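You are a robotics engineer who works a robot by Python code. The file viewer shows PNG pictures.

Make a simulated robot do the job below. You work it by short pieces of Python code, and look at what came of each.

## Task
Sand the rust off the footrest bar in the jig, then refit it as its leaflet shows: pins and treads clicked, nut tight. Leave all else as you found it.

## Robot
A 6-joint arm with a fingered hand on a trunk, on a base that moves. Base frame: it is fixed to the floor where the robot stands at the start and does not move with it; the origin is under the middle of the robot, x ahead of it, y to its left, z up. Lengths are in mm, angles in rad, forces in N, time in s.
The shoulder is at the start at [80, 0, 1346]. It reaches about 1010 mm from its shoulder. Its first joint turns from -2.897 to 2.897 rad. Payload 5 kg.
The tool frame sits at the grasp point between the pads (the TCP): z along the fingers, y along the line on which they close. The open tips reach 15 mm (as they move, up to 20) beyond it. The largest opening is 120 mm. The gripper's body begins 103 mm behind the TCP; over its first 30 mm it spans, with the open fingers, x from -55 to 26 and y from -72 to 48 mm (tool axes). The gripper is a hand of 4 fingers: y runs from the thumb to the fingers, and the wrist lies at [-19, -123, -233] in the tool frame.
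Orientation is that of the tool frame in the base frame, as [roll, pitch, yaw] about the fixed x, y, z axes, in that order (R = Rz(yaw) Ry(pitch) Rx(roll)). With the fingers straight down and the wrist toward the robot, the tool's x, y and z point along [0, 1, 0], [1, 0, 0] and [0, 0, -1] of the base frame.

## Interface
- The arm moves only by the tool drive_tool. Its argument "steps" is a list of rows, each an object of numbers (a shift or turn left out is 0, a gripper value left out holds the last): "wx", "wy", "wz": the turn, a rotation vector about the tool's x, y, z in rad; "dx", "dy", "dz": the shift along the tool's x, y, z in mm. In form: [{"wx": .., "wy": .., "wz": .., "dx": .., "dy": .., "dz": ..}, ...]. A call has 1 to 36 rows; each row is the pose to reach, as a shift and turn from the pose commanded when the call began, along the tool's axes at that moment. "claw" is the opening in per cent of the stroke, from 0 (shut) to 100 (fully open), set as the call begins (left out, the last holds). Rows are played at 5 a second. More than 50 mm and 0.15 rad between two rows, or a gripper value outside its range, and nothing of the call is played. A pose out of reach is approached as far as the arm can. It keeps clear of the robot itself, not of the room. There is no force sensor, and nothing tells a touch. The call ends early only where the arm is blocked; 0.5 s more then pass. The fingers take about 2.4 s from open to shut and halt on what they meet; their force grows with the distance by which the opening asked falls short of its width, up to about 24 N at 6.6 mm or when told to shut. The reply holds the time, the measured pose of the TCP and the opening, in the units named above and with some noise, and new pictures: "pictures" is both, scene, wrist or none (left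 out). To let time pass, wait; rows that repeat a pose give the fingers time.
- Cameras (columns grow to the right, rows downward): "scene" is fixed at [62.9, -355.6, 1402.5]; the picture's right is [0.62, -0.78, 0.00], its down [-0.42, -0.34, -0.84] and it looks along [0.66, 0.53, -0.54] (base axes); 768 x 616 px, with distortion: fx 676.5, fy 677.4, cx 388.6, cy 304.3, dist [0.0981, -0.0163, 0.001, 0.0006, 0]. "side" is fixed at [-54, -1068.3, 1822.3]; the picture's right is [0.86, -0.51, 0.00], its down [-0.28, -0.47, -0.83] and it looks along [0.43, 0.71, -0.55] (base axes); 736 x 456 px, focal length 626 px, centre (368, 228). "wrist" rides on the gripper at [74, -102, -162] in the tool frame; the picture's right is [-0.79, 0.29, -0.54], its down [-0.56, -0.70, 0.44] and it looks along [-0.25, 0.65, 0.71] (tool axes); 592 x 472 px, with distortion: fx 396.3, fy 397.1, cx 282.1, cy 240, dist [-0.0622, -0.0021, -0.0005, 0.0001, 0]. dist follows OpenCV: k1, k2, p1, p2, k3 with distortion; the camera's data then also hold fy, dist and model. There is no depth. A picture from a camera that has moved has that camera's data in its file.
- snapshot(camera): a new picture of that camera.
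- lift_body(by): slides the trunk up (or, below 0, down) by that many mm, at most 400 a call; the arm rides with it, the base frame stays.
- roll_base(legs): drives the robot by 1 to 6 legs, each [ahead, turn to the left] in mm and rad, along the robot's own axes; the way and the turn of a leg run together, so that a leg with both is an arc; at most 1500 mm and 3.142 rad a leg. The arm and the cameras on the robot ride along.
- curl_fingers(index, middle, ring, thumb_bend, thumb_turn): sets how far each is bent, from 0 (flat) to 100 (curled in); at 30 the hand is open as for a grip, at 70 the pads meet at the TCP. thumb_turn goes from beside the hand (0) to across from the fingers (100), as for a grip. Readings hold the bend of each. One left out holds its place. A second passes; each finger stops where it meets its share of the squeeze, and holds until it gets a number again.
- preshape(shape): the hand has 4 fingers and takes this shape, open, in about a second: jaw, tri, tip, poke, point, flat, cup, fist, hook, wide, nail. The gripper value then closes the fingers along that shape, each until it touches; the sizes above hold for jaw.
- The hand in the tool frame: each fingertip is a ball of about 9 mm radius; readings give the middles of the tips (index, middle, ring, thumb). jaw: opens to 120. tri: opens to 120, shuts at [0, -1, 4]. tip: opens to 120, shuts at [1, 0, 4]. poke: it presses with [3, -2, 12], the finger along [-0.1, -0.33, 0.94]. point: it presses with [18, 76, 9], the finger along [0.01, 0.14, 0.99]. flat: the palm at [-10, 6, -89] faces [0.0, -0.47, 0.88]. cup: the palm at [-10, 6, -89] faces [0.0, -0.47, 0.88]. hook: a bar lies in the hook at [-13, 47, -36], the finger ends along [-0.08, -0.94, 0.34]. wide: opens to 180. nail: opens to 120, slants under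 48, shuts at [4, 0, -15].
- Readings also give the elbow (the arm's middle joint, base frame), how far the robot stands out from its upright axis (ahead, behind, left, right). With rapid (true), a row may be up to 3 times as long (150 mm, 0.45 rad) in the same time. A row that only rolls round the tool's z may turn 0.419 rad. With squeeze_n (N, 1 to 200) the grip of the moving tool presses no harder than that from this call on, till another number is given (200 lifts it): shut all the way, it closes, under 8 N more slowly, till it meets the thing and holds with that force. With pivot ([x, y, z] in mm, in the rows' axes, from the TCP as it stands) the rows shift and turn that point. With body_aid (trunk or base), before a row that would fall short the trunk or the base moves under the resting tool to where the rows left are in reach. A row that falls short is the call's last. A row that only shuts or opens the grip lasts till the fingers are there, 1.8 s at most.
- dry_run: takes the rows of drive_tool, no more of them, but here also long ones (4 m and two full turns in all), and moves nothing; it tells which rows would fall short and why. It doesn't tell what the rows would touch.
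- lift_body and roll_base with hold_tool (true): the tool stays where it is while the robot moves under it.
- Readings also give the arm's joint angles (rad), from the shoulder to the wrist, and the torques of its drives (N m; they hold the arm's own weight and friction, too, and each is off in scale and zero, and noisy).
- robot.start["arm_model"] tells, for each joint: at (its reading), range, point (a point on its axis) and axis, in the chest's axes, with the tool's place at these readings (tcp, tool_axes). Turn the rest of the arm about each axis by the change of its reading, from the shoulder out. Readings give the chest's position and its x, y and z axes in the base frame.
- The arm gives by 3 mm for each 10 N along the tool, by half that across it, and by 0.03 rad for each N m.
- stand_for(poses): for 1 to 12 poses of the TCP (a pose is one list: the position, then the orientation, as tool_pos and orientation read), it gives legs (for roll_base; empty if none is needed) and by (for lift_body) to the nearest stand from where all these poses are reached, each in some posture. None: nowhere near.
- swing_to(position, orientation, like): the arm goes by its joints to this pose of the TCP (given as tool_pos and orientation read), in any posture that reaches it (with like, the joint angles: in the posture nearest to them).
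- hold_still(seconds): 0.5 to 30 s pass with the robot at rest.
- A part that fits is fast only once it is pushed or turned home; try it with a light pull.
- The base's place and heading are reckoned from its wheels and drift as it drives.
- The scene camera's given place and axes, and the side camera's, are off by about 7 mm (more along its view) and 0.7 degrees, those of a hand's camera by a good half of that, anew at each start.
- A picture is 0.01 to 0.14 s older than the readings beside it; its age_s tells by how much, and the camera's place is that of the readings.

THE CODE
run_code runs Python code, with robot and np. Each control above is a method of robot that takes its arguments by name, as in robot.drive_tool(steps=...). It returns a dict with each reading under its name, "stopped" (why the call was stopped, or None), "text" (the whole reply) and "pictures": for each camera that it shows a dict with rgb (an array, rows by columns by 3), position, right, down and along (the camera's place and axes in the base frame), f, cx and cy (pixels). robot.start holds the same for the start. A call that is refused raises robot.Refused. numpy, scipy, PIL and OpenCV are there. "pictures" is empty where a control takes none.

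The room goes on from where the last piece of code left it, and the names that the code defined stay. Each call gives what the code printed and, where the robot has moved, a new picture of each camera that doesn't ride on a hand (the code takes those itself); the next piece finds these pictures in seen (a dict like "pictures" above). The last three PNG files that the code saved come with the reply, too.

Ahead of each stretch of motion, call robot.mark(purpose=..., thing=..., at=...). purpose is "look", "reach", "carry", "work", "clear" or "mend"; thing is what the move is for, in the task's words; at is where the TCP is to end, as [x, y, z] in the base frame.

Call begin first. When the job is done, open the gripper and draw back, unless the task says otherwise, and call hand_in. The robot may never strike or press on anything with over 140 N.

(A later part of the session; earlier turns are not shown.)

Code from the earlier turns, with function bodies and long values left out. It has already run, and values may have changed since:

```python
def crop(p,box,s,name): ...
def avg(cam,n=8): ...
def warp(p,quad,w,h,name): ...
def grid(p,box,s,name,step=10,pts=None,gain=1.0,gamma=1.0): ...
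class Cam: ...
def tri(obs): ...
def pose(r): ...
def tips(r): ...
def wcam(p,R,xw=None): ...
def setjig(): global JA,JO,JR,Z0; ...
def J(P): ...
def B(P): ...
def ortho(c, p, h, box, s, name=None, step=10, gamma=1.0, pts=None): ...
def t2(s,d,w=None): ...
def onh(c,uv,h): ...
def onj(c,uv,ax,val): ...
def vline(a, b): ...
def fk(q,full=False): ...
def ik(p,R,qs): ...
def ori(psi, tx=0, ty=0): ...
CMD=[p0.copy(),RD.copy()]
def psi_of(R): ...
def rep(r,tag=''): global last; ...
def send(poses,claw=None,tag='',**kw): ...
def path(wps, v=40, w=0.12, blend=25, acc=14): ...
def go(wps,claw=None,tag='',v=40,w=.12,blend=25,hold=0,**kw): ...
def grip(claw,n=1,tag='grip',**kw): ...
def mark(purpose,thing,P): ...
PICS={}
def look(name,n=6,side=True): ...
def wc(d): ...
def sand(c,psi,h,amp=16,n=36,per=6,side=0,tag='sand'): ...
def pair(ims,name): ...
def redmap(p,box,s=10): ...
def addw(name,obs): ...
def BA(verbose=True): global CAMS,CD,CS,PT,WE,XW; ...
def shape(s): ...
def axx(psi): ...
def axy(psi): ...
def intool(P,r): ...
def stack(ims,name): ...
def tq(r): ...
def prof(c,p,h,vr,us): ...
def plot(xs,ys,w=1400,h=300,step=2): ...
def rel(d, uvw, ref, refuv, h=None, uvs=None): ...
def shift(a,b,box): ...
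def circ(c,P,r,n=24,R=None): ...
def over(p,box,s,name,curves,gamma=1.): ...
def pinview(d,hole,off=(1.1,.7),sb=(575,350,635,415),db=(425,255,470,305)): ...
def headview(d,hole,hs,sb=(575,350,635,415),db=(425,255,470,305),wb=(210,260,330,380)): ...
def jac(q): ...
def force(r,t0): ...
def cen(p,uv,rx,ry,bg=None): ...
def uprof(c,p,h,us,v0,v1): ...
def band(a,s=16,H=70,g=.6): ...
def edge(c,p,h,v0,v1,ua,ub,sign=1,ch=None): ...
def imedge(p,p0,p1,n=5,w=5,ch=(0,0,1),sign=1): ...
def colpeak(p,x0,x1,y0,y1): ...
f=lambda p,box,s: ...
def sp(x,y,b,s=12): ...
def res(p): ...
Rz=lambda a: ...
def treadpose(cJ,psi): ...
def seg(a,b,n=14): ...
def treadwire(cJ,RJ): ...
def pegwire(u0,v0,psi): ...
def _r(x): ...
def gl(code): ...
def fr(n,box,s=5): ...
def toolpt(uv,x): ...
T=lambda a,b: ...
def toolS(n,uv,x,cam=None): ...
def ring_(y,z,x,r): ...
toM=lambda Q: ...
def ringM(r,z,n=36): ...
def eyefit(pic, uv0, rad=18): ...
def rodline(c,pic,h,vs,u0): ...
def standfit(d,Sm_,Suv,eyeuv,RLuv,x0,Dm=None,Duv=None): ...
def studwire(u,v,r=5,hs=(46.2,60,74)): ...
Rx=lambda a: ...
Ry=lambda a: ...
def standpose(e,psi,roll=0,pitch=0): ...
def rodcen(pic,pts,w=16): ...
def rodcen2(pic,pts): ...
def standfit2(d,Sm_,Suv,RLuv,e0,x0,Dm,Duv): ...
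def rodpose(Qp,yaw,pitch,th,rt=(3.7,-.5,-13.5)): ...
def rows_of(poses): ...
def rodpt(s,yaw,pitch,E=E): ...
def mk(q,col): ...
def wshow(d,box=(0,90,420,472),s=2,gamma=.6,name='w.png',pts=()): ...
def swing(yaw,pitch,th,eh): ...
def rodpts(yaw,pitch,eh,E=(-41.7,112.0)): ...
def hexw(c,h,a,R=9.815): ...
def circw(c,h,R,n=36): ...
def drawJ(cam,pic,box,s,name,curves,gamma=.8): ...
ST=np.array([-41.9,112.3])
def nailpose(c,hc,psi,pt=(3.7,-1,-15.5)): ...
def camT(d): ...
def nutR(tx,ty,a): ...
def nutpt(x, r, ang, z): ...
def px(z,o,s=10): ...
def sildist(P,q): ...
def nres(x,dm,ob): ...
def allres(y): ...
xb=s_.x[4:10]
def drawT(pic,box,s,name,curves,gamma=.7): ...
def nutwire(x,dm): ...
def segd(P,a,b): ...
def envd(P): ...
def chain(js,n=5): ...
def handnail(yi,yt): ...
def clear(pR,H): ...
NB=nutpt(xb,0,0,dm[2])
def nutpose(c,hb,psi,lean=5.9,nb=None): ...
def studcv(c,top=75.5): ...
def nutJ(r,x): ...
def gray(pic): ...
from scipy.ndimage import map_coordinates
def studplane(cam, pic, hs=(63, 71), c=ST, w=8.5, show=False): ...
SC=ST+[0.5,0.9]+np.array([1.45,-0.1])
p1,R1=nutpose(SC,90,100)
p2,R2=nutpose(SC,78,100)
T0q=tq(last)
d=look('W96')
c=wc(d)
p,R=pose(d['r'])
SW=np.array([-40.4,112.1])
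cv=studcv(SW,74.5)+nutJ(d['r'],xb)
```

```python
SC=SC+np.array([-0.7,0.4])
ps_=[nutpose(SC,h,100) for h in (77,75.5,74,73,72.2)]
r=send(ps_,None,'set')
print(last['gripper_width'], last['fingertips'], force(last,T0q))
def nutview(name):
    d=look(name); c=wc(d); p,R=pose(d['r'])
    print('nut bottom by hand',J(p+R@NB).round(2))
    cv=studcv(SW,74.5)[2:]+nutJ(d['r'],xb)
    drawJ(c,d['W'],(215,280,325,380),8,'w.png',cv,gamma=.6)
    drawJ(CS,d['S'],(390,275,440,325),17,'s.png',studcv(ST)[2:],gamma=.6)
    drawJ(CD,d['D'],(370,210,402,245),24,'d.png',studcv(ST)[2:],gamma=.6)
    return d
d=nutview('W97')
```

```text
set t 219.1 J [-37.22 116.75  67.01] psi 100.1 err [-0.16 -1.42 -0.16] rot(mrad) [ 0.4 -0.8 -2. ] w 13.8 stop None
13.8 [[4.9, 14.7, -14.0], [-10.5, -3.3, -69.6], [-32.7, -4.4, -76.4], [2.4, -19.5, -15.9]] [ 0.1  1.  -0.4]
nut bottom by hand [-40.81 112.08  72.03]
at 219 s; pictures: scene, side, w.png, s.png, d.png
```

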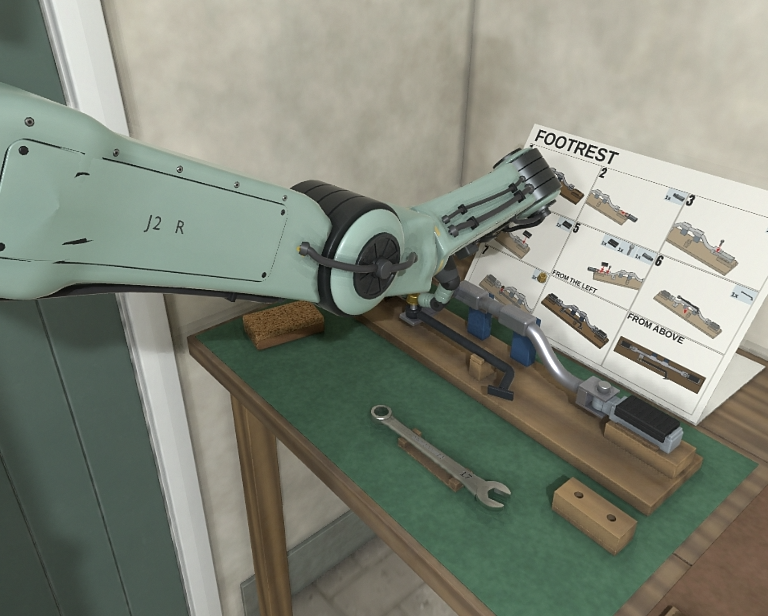

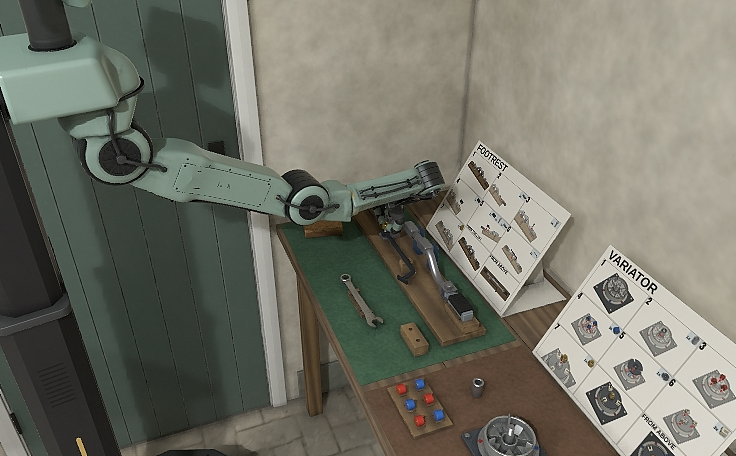

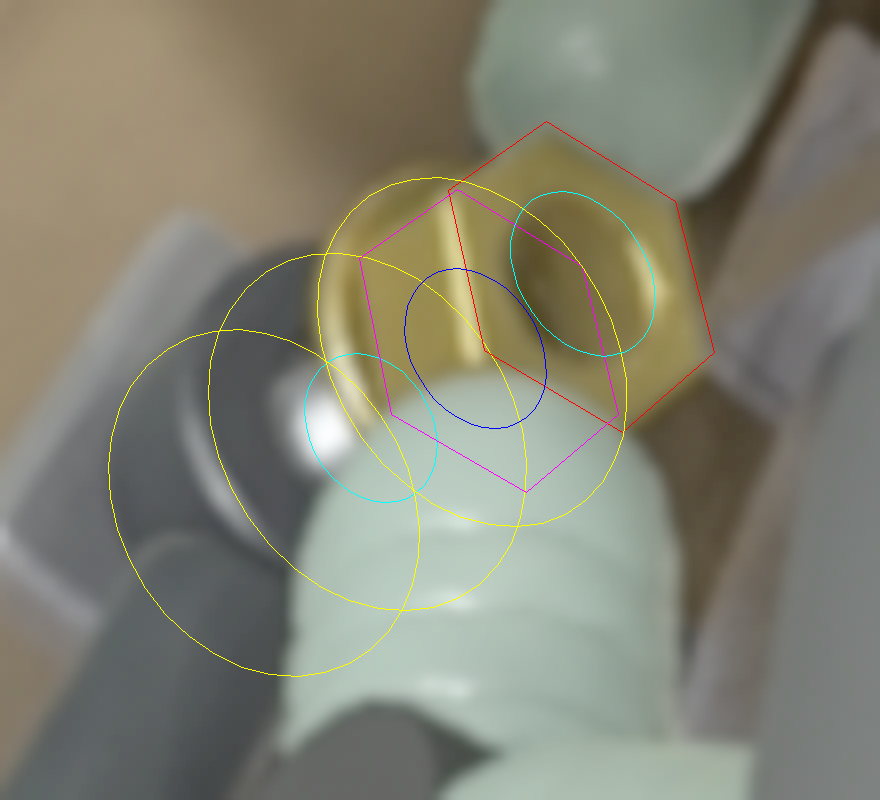

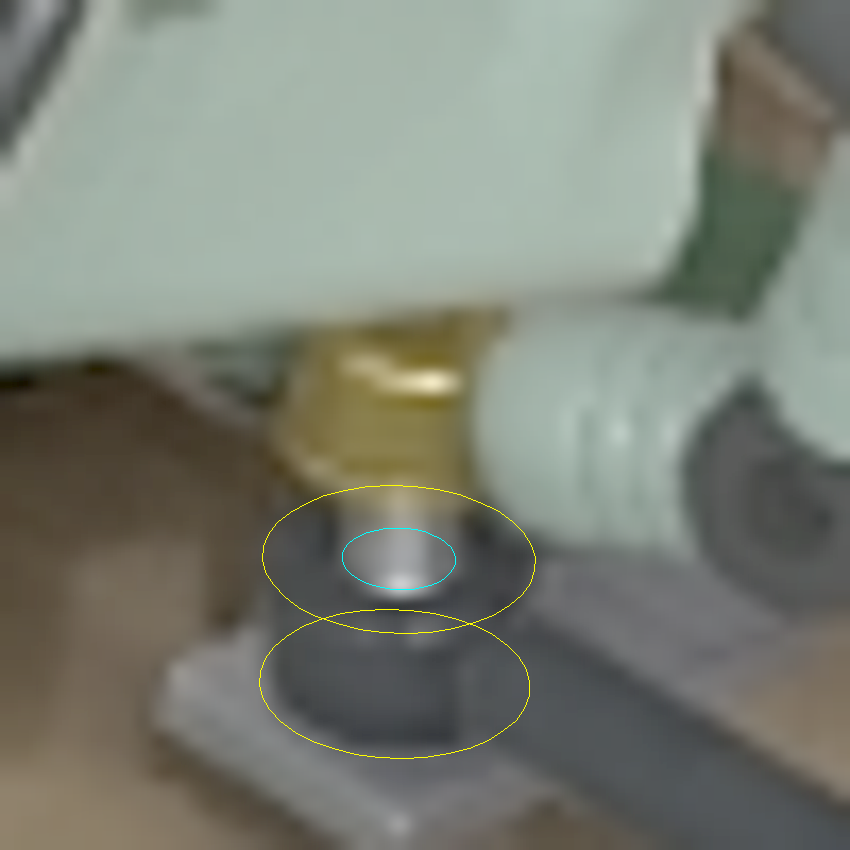

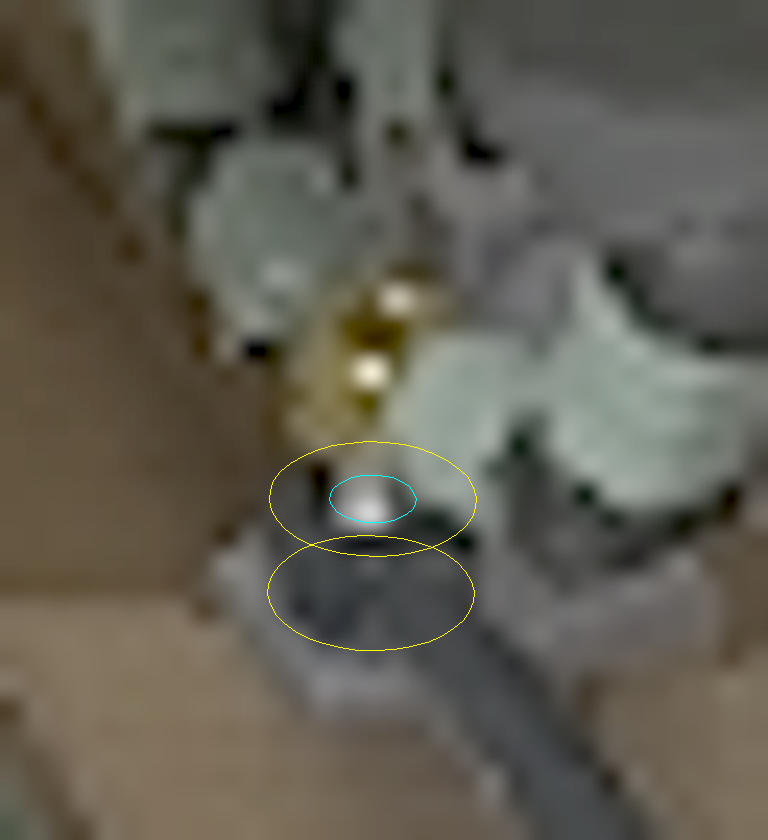

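```python
ps_=[nutpose(SC,h,100) for h in (71,69.8,68.7)]
r=send(ps_,None,'set')
print(last['gripper_width'], last['fingertips'], force(last,T0q))
d=nutview('W98')
print(shift(PICS['W97']['W'],d['W'],(270,298,300,324)),shift(PICS['W97']['W'],d['W'],(215,305,250,350)))
```

```text
set t 219.9 J [-38.18 117.6   63.71] psi 100.1 err [-1.12 -0.57  0.04] rot(mrad) [ 0.4 -0.8 -2. ] w 13.6 stop None
13.6 [[5.5, 14.1, -14.5], [-10.5, -3.3, -69.6], [-32.7, -4.4, -76.4], [2.4, -19.5, -15.9]] [-1.   1.3 -0.1]
nut bottom by hand [-41.77 112.93  68.73]
(array([-0.12,  0.75]), 0.9732586145401001) (array([ 4.  , -2.62]), 0.8913140296936035)
at 220 s; pictures: scene, side, w.png, s.png, d.png
```

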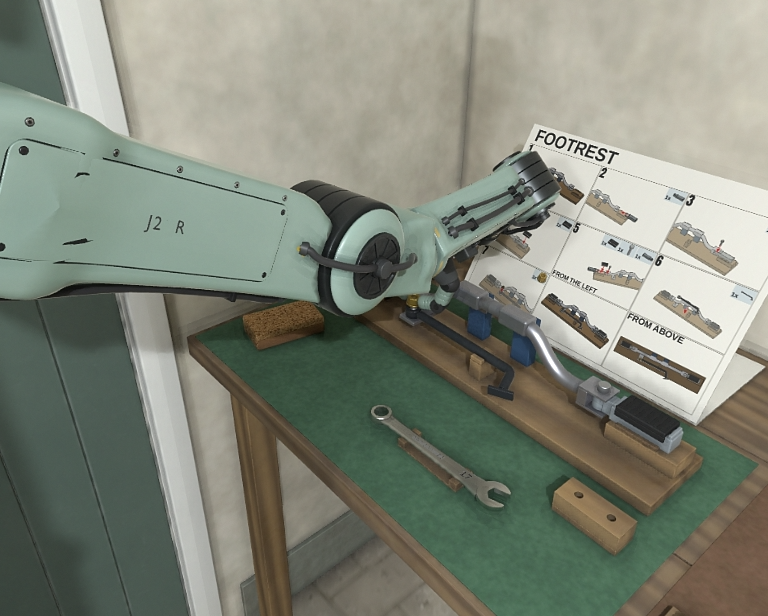

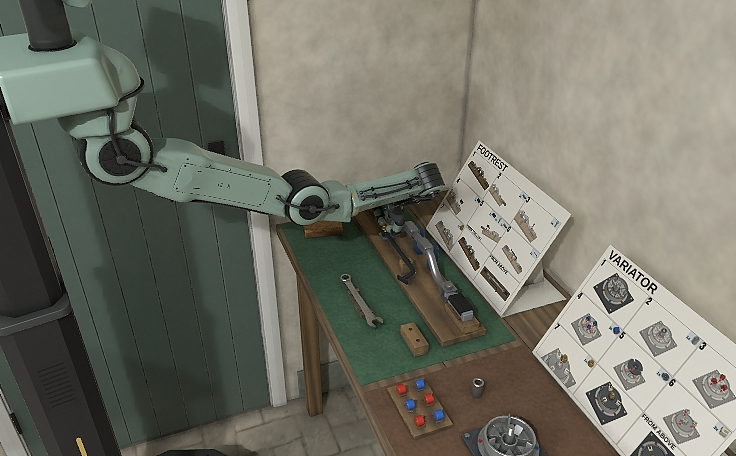

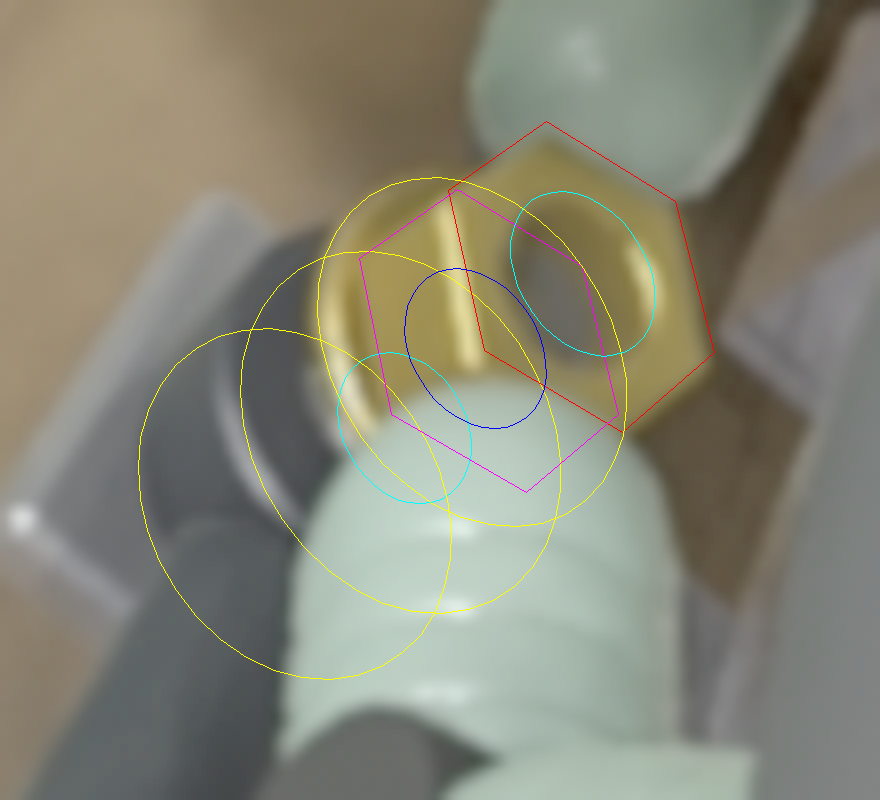

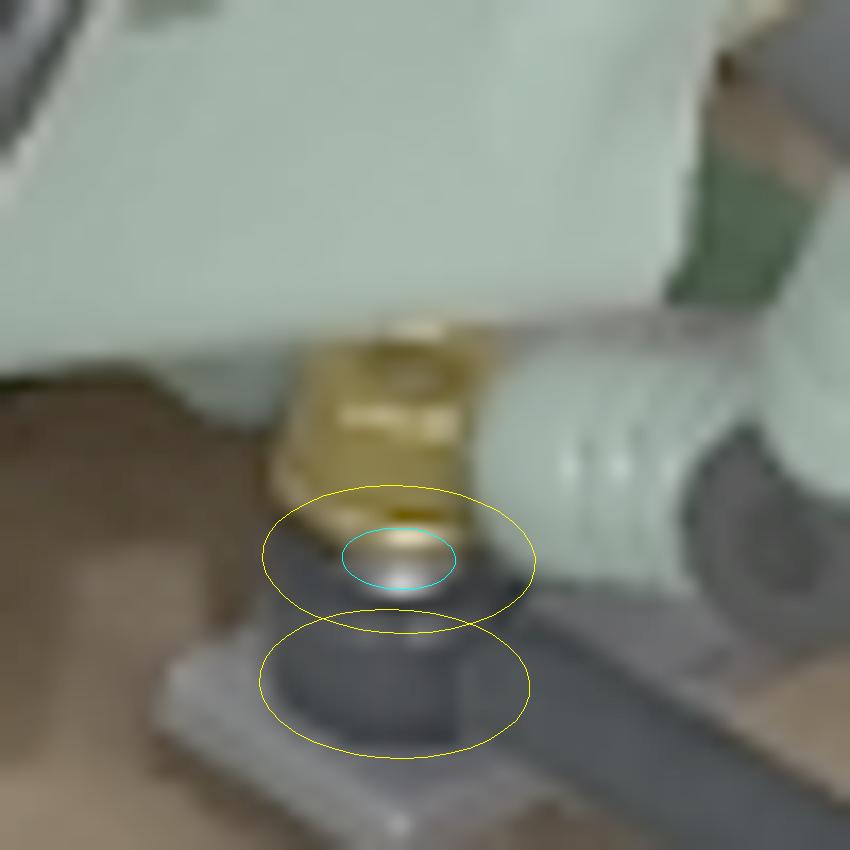

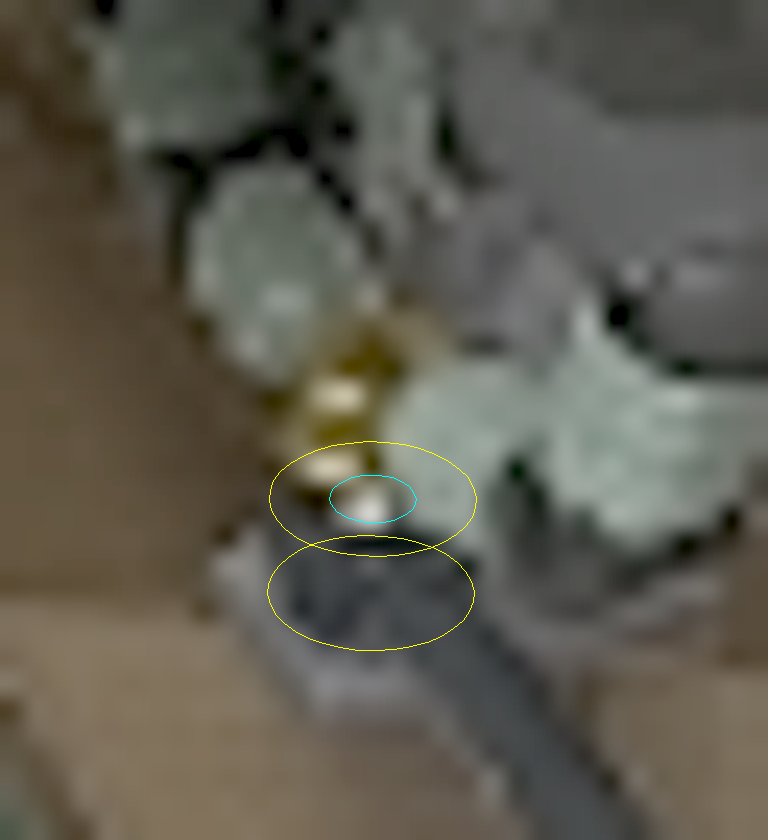

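```python
ps_=[nutpose(SC,h,100) for h in (67.6,66.5,65.5)]
r=send(ps_,None,'set')
print(last['gripper_width'], last['fingertips'], force(last,T0q))
d=nutview('W99')
print(shift(PICS['W98']['W'],d['W'],(270,298,300,324)),shift(PICS['W98']['W'],d['W'],(215,305,245,350)))
```

```text
set t 220.7 J [-37.65 116.27  62.41] psi 100.1 err [-0.59 -1.9   1.94] rot(mrad) [ 0.4 -0.8 -2. ] w 13.6 stop None
13.6 [[5.5, 14.1, -14.5], [-10.5, -3.3, -69.6], [-32.7, -4.4, -76.4], [2.4, -19.5, -15.9]] [-0.9  2.5 -3.9]
nut bottom by hand [-41.24 111.6   67.43]
(array([ 0.62, -0.88]), 0.8466632962226868) (array([ 1.5 , -1.75]), 0.9808541536331177)
at 221 s; pictures: scene, side, w.png, s.png, d.png
```

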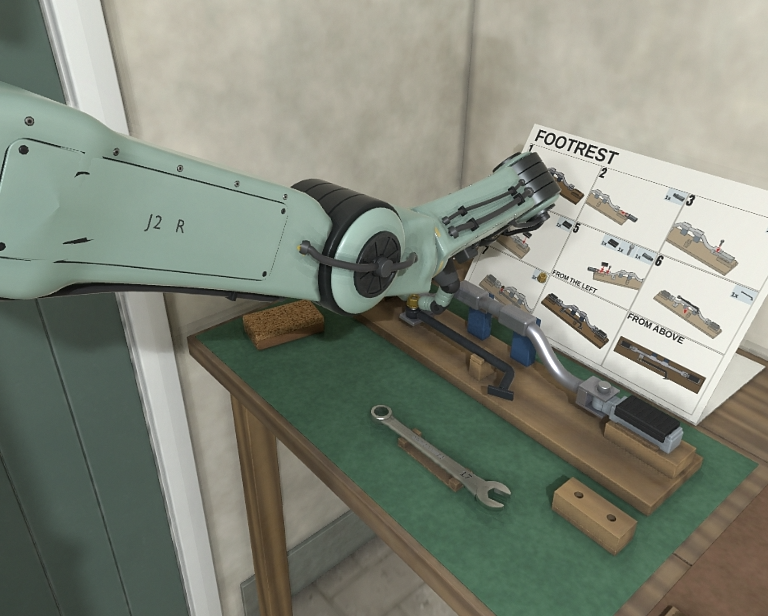

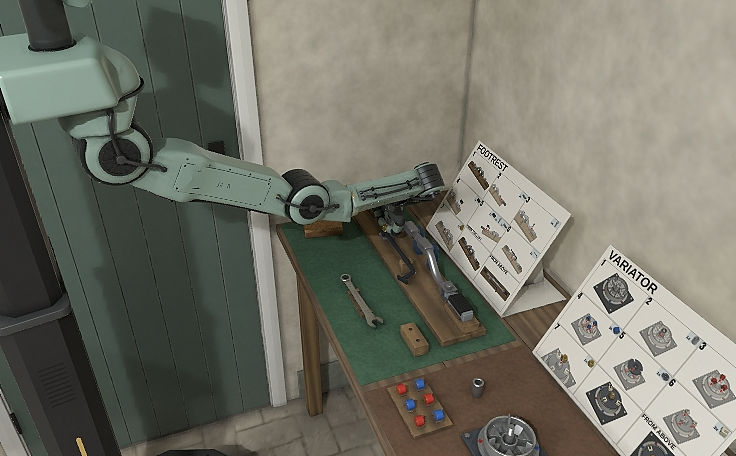

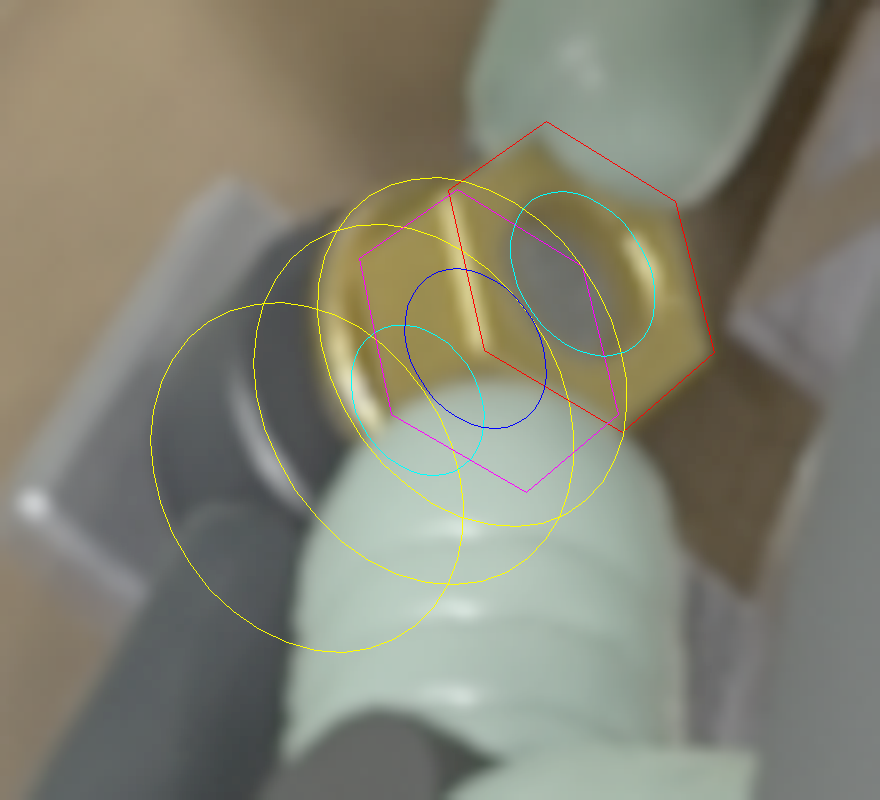

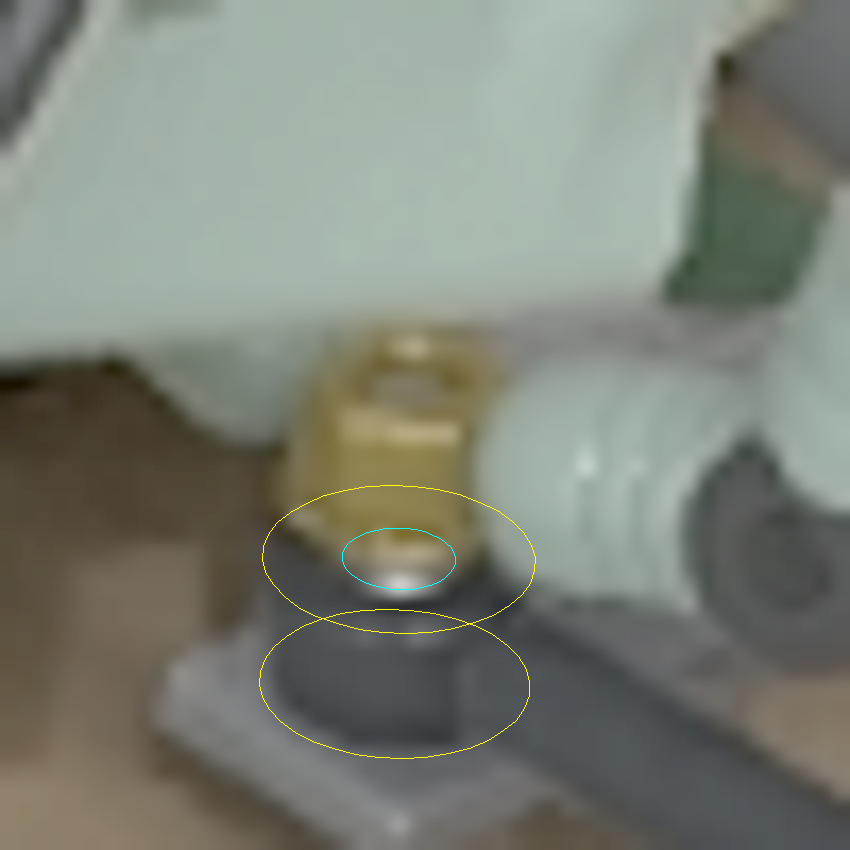

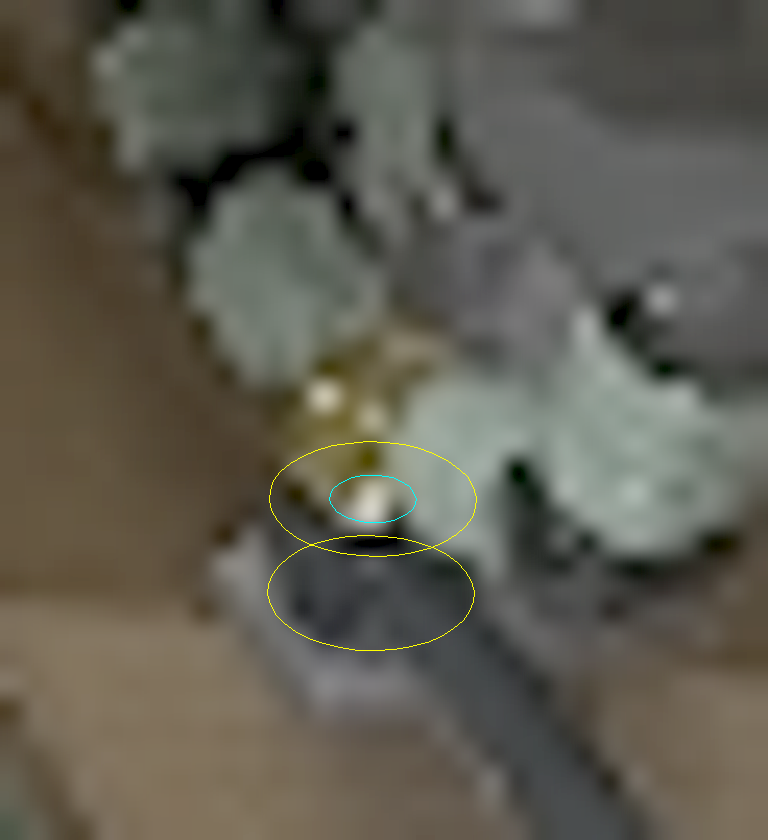

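```python
ps_=[nutpose(SC,65.5-0.3*i/8,a) for i,a in enumerate(np.linspace(100,40,9))][1:]
print([clear(nutpose(ST,67.2,a),handnail(14.5,-19.5)) for a in (50,45,40,35)])
mark('work','nut',J(ps_[-1][0]))
r=send(ps_,None,'turn')
print(last['gripper_width'], last['fingertips'], force(last,T0q))
d=nutview('W100')
```

```text
[(6.3, 'tube', 'rPIP'), (5.0, 'tube', 'rPIP'), (3.6, 'tube', 'rPIP'), (1.9, 'tube', 'rPIP')]
turn t 222.7 J [-35.76 111.11  61.41] psi 39.9 err [-0.95 -1.61  1.24] rot(mrad) [-1.6  3.8  2.5] w 12.7 stop None
12.7 [[5.3, 12.5, -14.4], [-11.2, -3.8, -66.1], [-33.2, -5.9, -75.0], [1.9, -20.4, -15.6]] [ 5.8  3.1 -7.7]
nut bottom by hand [-41.59 111.88  66.45]
at 223 s; pictures: scene, side, w.png, s.png, d.png
```

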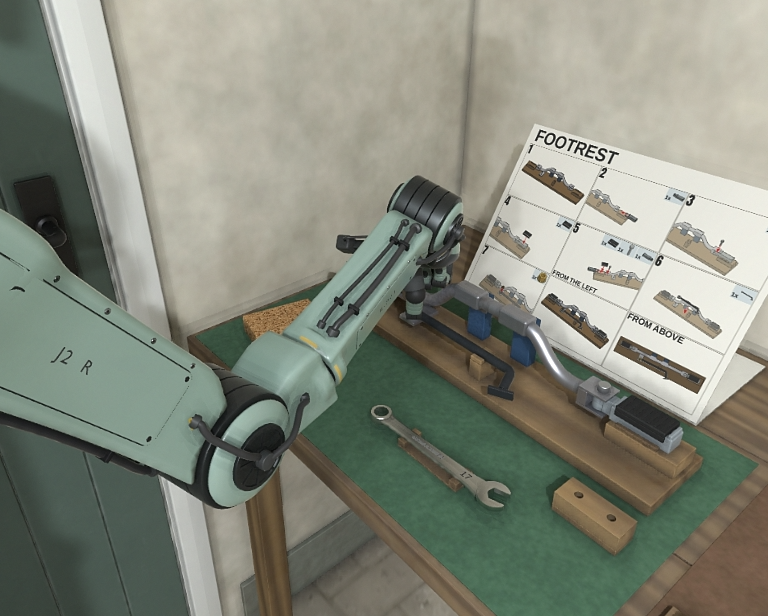

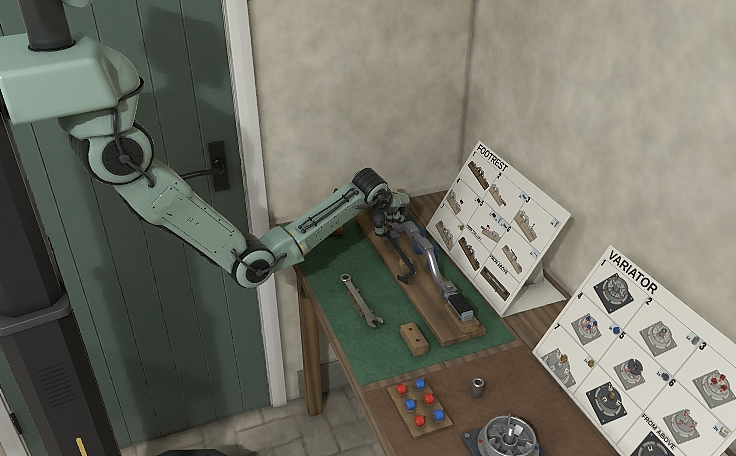

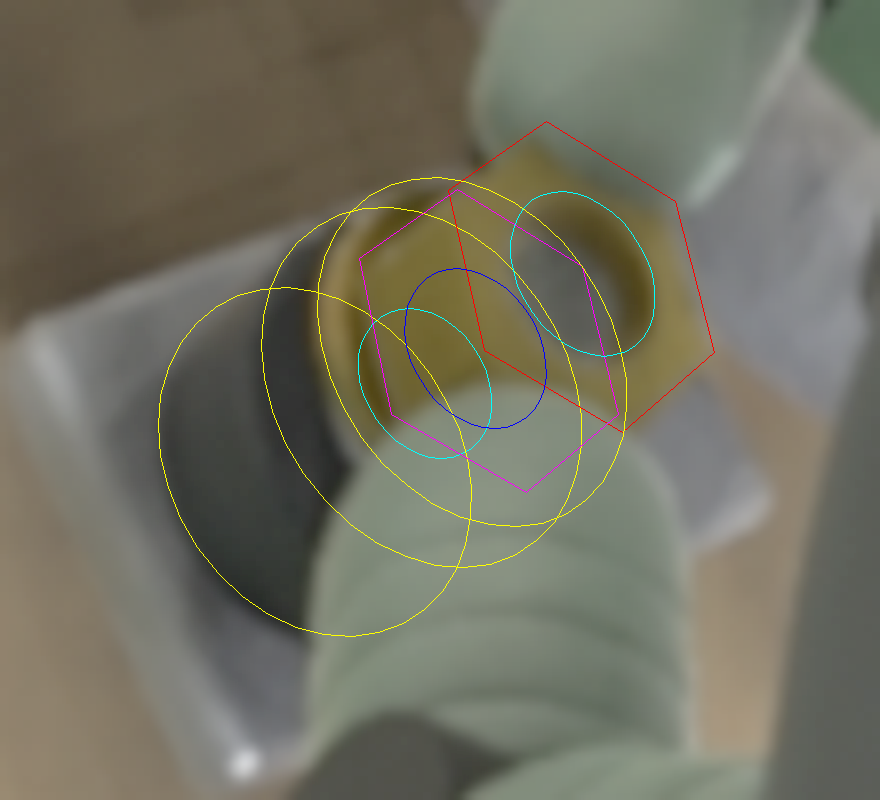

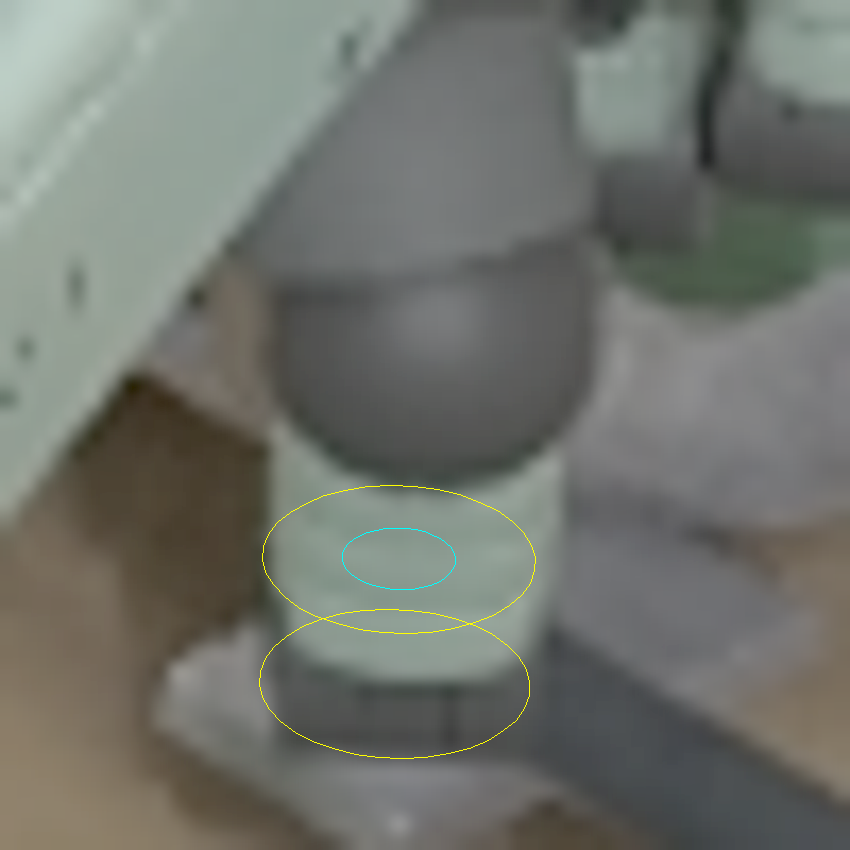

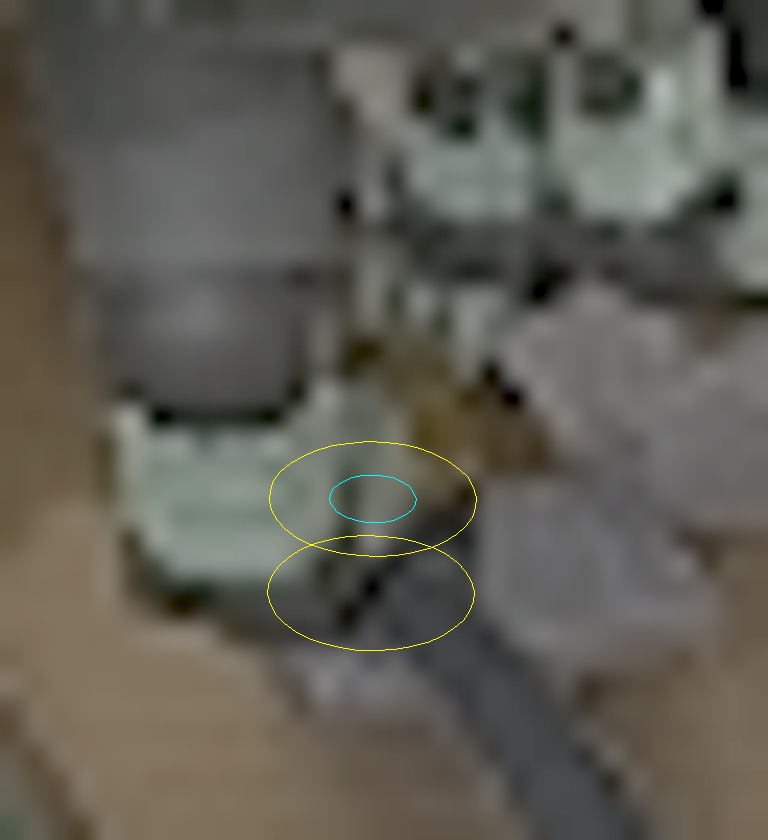

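```python
def handtip(yi,yt):
    return chain([((0,yt+5,17),2,'tnail'),((0,yt,4),9.5,'ttip'),((0,yt-15,-10),11.5,'tIP'),((0,-45,-50),13.5,'tMCP'),((0,-45,-110),17,'tbase')])+chain([((2,yi-5,17),2,'inail'),((2,yi,4),9,'itip'),((3,yi+12,-5),10,'iDIP'),((5,yi*.6+30,-33),10.5,'iPIP'),((10,25,-85),12,'iMCP')])+chain([((-12,-3,-45),10,'mDIP'),((-12,31,-36),10.5,'mPIP'),((-12,25,-85),12,'mMCP')])+chain([((-33,-6,-48),10,'rDIP'),((-33,28,-36),10.5,'rPIP'),((-35,22,-85),12,'rMCP')])
def tippose(c,hc,psi,pt=(1,-1,4)):
    R=ori(psi); return (B(np.array([c[0],c[1],hc]))-R@np.array(pt),R)
SN=np.array([-41.3,112.2])
for hc in (77,73.5):
  print('hc',hc)
  for psi in (-90,-75,-60,-45,-30,-15,0,15,30,60,90,100,110,120,130):
    print('  ',psi,clear(tippose(SN,hc,psi),handtip(16,-18)),clear(tippose(SN,hc,psi),handtip(21.5,-23.5)))
for seq in ((60,90,100,105,110,115,120,125),(0,-30,-50,-60,-70,-80,-90,-100)):
    print(robot.dry_run(steps=rows_of([tippose(SN,75,a) for a in seq]))['text'])
```

```text
hc 77
   -90 (3.4, 'rod', 'inail') (3.4, 'rod', 'inail')
   -75 (4.3, 'rod', 'inail') (4.9, 'rod', 'inail')
   -60 (5.8, 'rod', 'inail') (3.1, 'tube', 'iDIP')
   -45 (2.5, 'tube', 'iDIP') (-1.8, 'tube', 'iDIP')
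   -30 (1.7, 'tube', 'iDIP') (-3.2, 'tube', 'iDIP')
   -15 (3.9, 'tube', 'iDIP') (0.2, 'tube', 'iDIP')
   0 (7.6, 'padL', 'rPIP') (5.9, 'tube', 'iDIP')
   15 (9.3, 'tube', 'rPIP') (9.3, 'tube', 'rPIP')
   30 (7.5, 'rod', 'tnail') (10.1, 'rod', 'tnail')
   60 (4.2, 'rod', 'tnail') (5.4, 'rod', 'tnail')
   90 (3.4, 'rod', 'tnail') (3.4, 'rod', 'tnail')
   100 (3.9, 'rod', 'tnail') (4.2, 'rod', 'tnail')
   110 (4.7, 'rod', 'tnail') (5.6, 'rod', 'tnail')
   120 (5.4, 'tube', 'tIP') (2.1, 'tube', 'tIP')
   130 (2.0, 'tube', 'tIP') (-2.4, 'tube', 'tIP')
hc 73.5
   -90 (-0.0, 'rod', 'inail') (-0.0, 'rod', 'inail')
   -75 (1.2, 'rod', 'inail') (2.0, 'rod', 'inail')
   -60 (3.1, 'rod', 'inail') (2.0, 'tube', 'iPIP')
   -45 (1.2, 'tube', 'iDIP') (-3.1, 'tube', 'iDIP')
   -30 (0.3, 'tube', 'iDIP') (-4.8, 'tube', 'iDIP')
   -15 (2.0, 'tube', 'iDIP') (-1.9, 'tube', 'iDIP')
   0 (5.6, 'tube', 'rPIP') (3.7, 'tube', 'iDIP')
   15 (6.4, 'tube', 'rPIP') (6.4, 'tube', 'rPIP')
   30 (5.2, 'rod', 'tnail') (8.2, 'rod', 'tnail')
   60 (1.1, 'rod', 'tnail') (2.6, 'rod', 'tnail')
   90 (-0.0, 'rod', 'tnail') (-0.0, 'rod', 'tnail')
   100 (0.7, 'rod', 'tnail') (1.1, 'rod', 'tnail')
   110 (1.8, 'rod', 'tnail') (2.9, 'rod', 'tnail')
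   120 (3.1, 'rod', 'tnail') (1.7, 'tube', 'tIP')
   130 (1.1, 'tube', 'tIP') (-3.1, 'tube', 'tIP')
would fall short: row 7, 8 (row 7: the arm is stretched; short by 1.0 mm and 0.087 rad; the last pose is in reach with the trunk moved by -100.0 mm; with body_aid the robot looks for a place from which the rows are in reach)
fingertips at the last pose, as now bent (base frame): [[733.0, 150.0, 893.0], [755.0, 141.0, 944.0], [775.0, 149.0, 953.0], [750.0, 121.0, 894.0]]
would fall short: row 8 (row 8: the arm is stretched; short by 1.0 mm and 0.157 rad; no clear posture reaches the last pose from here; it does with the tool turned by [0.489, -0.175, 0.0] rad about the base axes; with body_aid the robot looks for a place from which the rows are in reach)
fingertips at the last pose, as now bent (base frame): [[742.0, 125.0, 893.0], [732.0, 146.0, 944.0], [712.0, 155.0, 953.0], [750.0, 157.0, 894.0]]
at 223 s; pictures: scene, side
```

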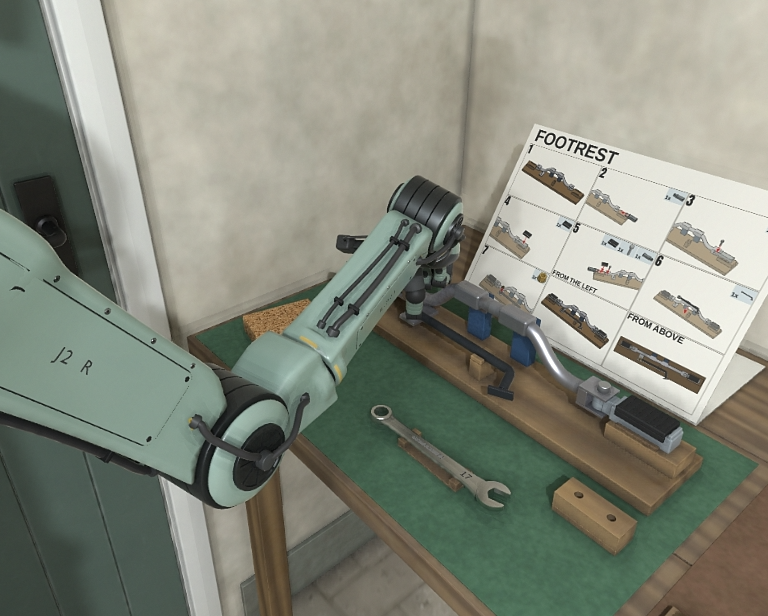

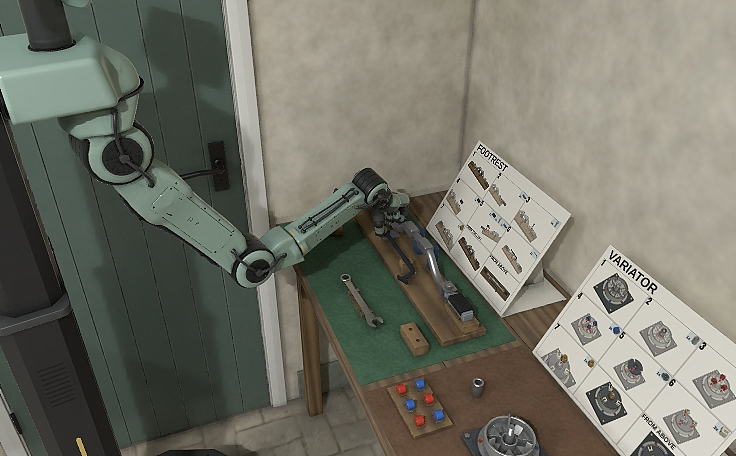

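```python
pn,Rn=tippose(SC,77,103)
mark('reach','nut',J(pn))
p,R=nutpose(SC,66.6,40)
r=send([(p,R),(p,R)],24,'open')
print(last['gripper_width'], last['fingertips'])
assert last['gripper_width']>24
pu,Ru=tippose(SC,101,75)
r=go([(J(p)+[0,0,15],R,8),(J(pu),Ru)],tag='rise',blend=8)
print(clear((CMD[0],CMD[1]),handtip(69,-70)))
d=nutview('W101')
```

```text
open t 223.6 J [-35.78 111.21  61.21] psi 39.9 err [-0.96 -1.51 -0.36] rot(mrad) [-1.6  3.8  2.5] w 18.9 stop None
18.9 [[4.9, 16.3, -15.3], [-11.2, -3.8, -66.1], [-33.2, -5.9, -75.0], [2.4, -21.5, -15.7]]
Traceback (most recent call last):
  File "code173", line 6, in <module>
    assert last['gripper_width']>24
           ^^^^^^^^^^^^^^^^^^^^^^^^
AssertionError
at 224 s; pictures: scene, side
```

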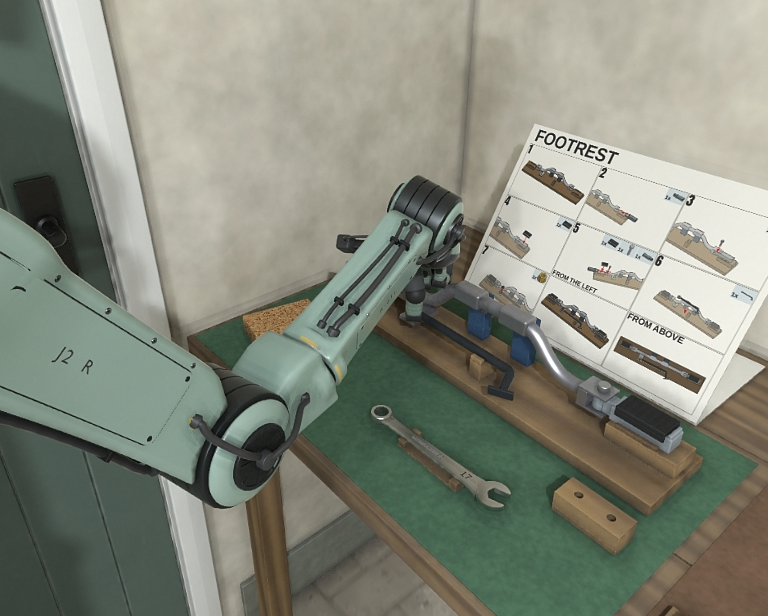

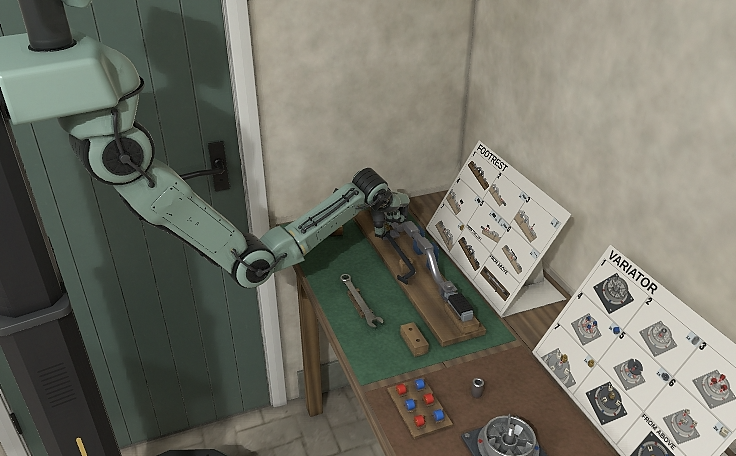

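```python
d=nutview('W101')
print(d['r']['gripper_width'], d['r']['fingertips'])
```

```text
nut bottom by hand [-41.6  111.98  66.25]
18.9 [[4.9, 16.3, -15.3], [-11.2, -3.8, -66.1], [-33.2, -5.9, -75.0], [2.4, -21.5, -15.7]]
at 224 s; pictures: w.png, s.png, d.png
```

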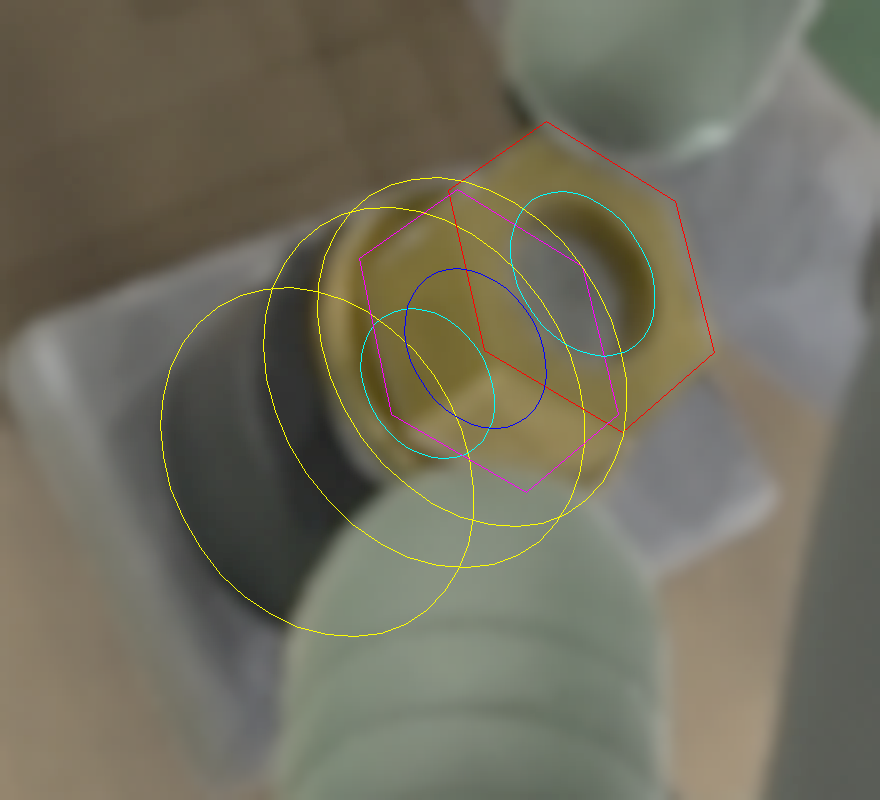

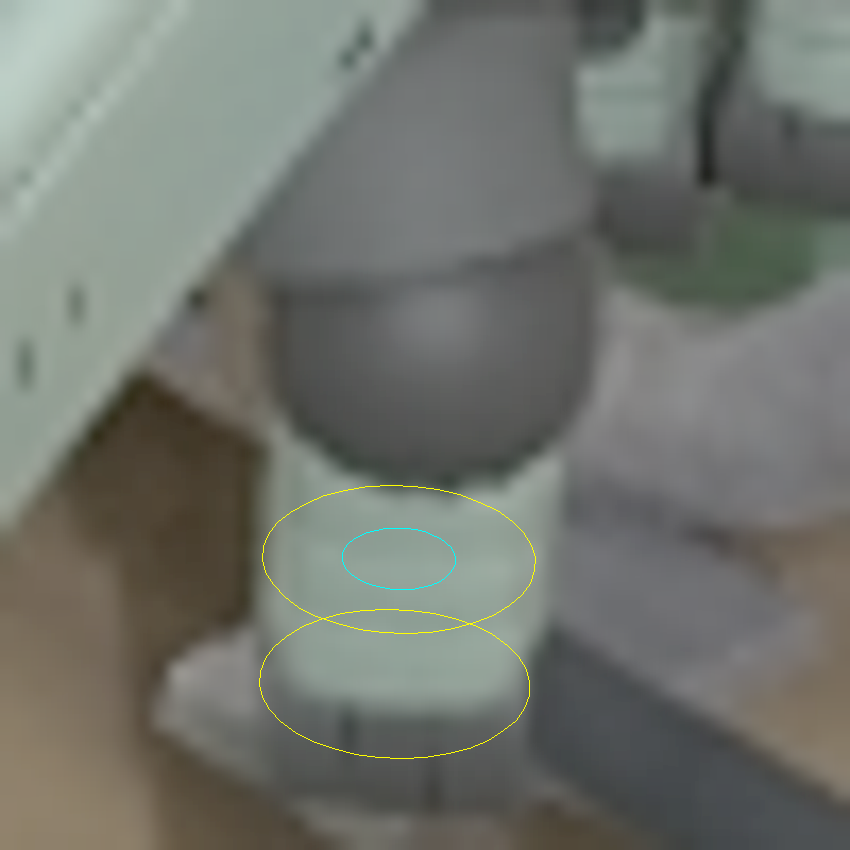

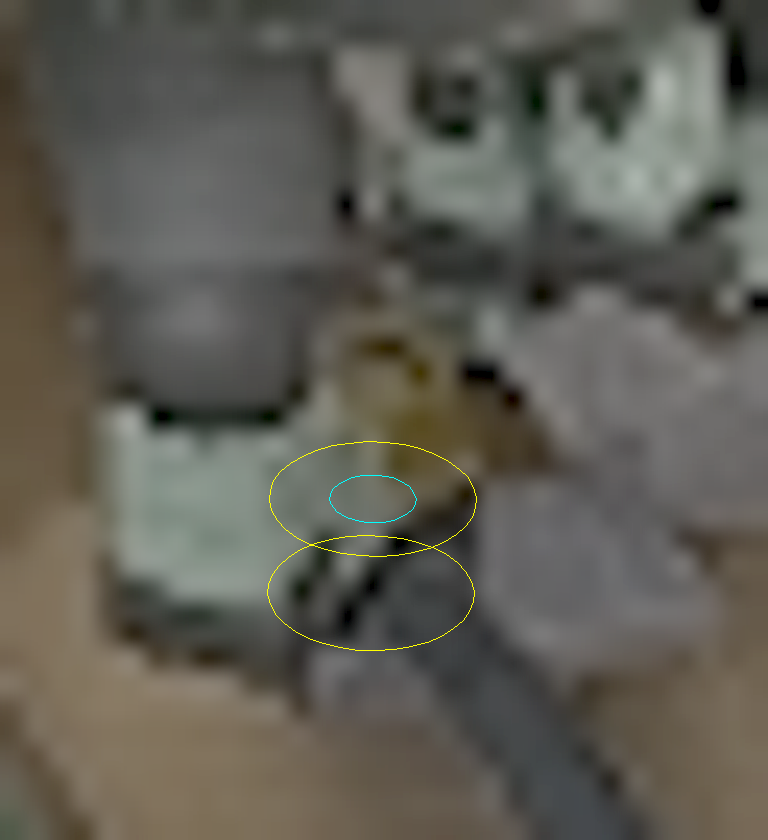

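```python
p,R=CMD[0].copy(),CMD[1].copy()
pu,Ru=tippose(SC,101,75)
r=go([(J(p)+[0,0,4],R,2),(J(p)+[0,0,16],R,8),(J(pu),Ru)],claw=28,tag='rise',blend=6)
print(last['gripper_width'], last['fingertips'])
print(clear((CMD[0],CMD[1]),handtip(69,-70)))
if clear((CMD[0],CMD[1]),handtip(69,-70))[0]>5:
    shape('tip')
    print(last['gripper_width'], last['fingertips'])
d=look('W102'); c=wc(d)
cv=studcv(SW,74.5)[2:]
drawJ(c,d['W'],(190,270,300,370),8,'w.png',cv,gamma=.6)
drawJ(CS,d['S'],(390,275,440,325),17,'s.png',studcv(ST)[2:],gamma=.6)
drawJ(CD,d['D'],(350,190,420,250),12,'d.png',studcv(ST)[2:],gamma=.6)
```

```text
rise t 226.2 J [-40.93 112.87 104.71] psi 75.3 err [-1.5  -1.33 -0.29] rot(mrad) [ 3.6 -2.  -5. ] w 33.2 stop None
33.2 [[4.4, 25.8, -15.9], [-10.9, -4.0, -56.1], [-32.9, -8.7, -65.7], [2.9, -27.1, -16.4]]
(19.2, 'pin', 'inail')
shape tip t 227.1 J [-40.85 112.99 104.61] psi 75.2 err [-1.42 -1.22 -0.39] rot(mrad) [ 3.6 -0.  -3. ] w 107.3 stop None
 tips [[0.8, 68.2, 3.0], [-10.9, -4.0, -56.1], [-32.9, -8.7, -65.7], [2.3, -68.8, 4.3]] bend [31.0, 93.0, 95.0, 34.0, 97.0]
107.3 [[0.8, 68.2, 3.0], [-10.9, -4.0, -56.1], [-32.9, -8.7, -65.7], [2.3, -68.8, 4.3]]
at 227 s; pictures: scene, side, w.png, s.png, d.png
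```

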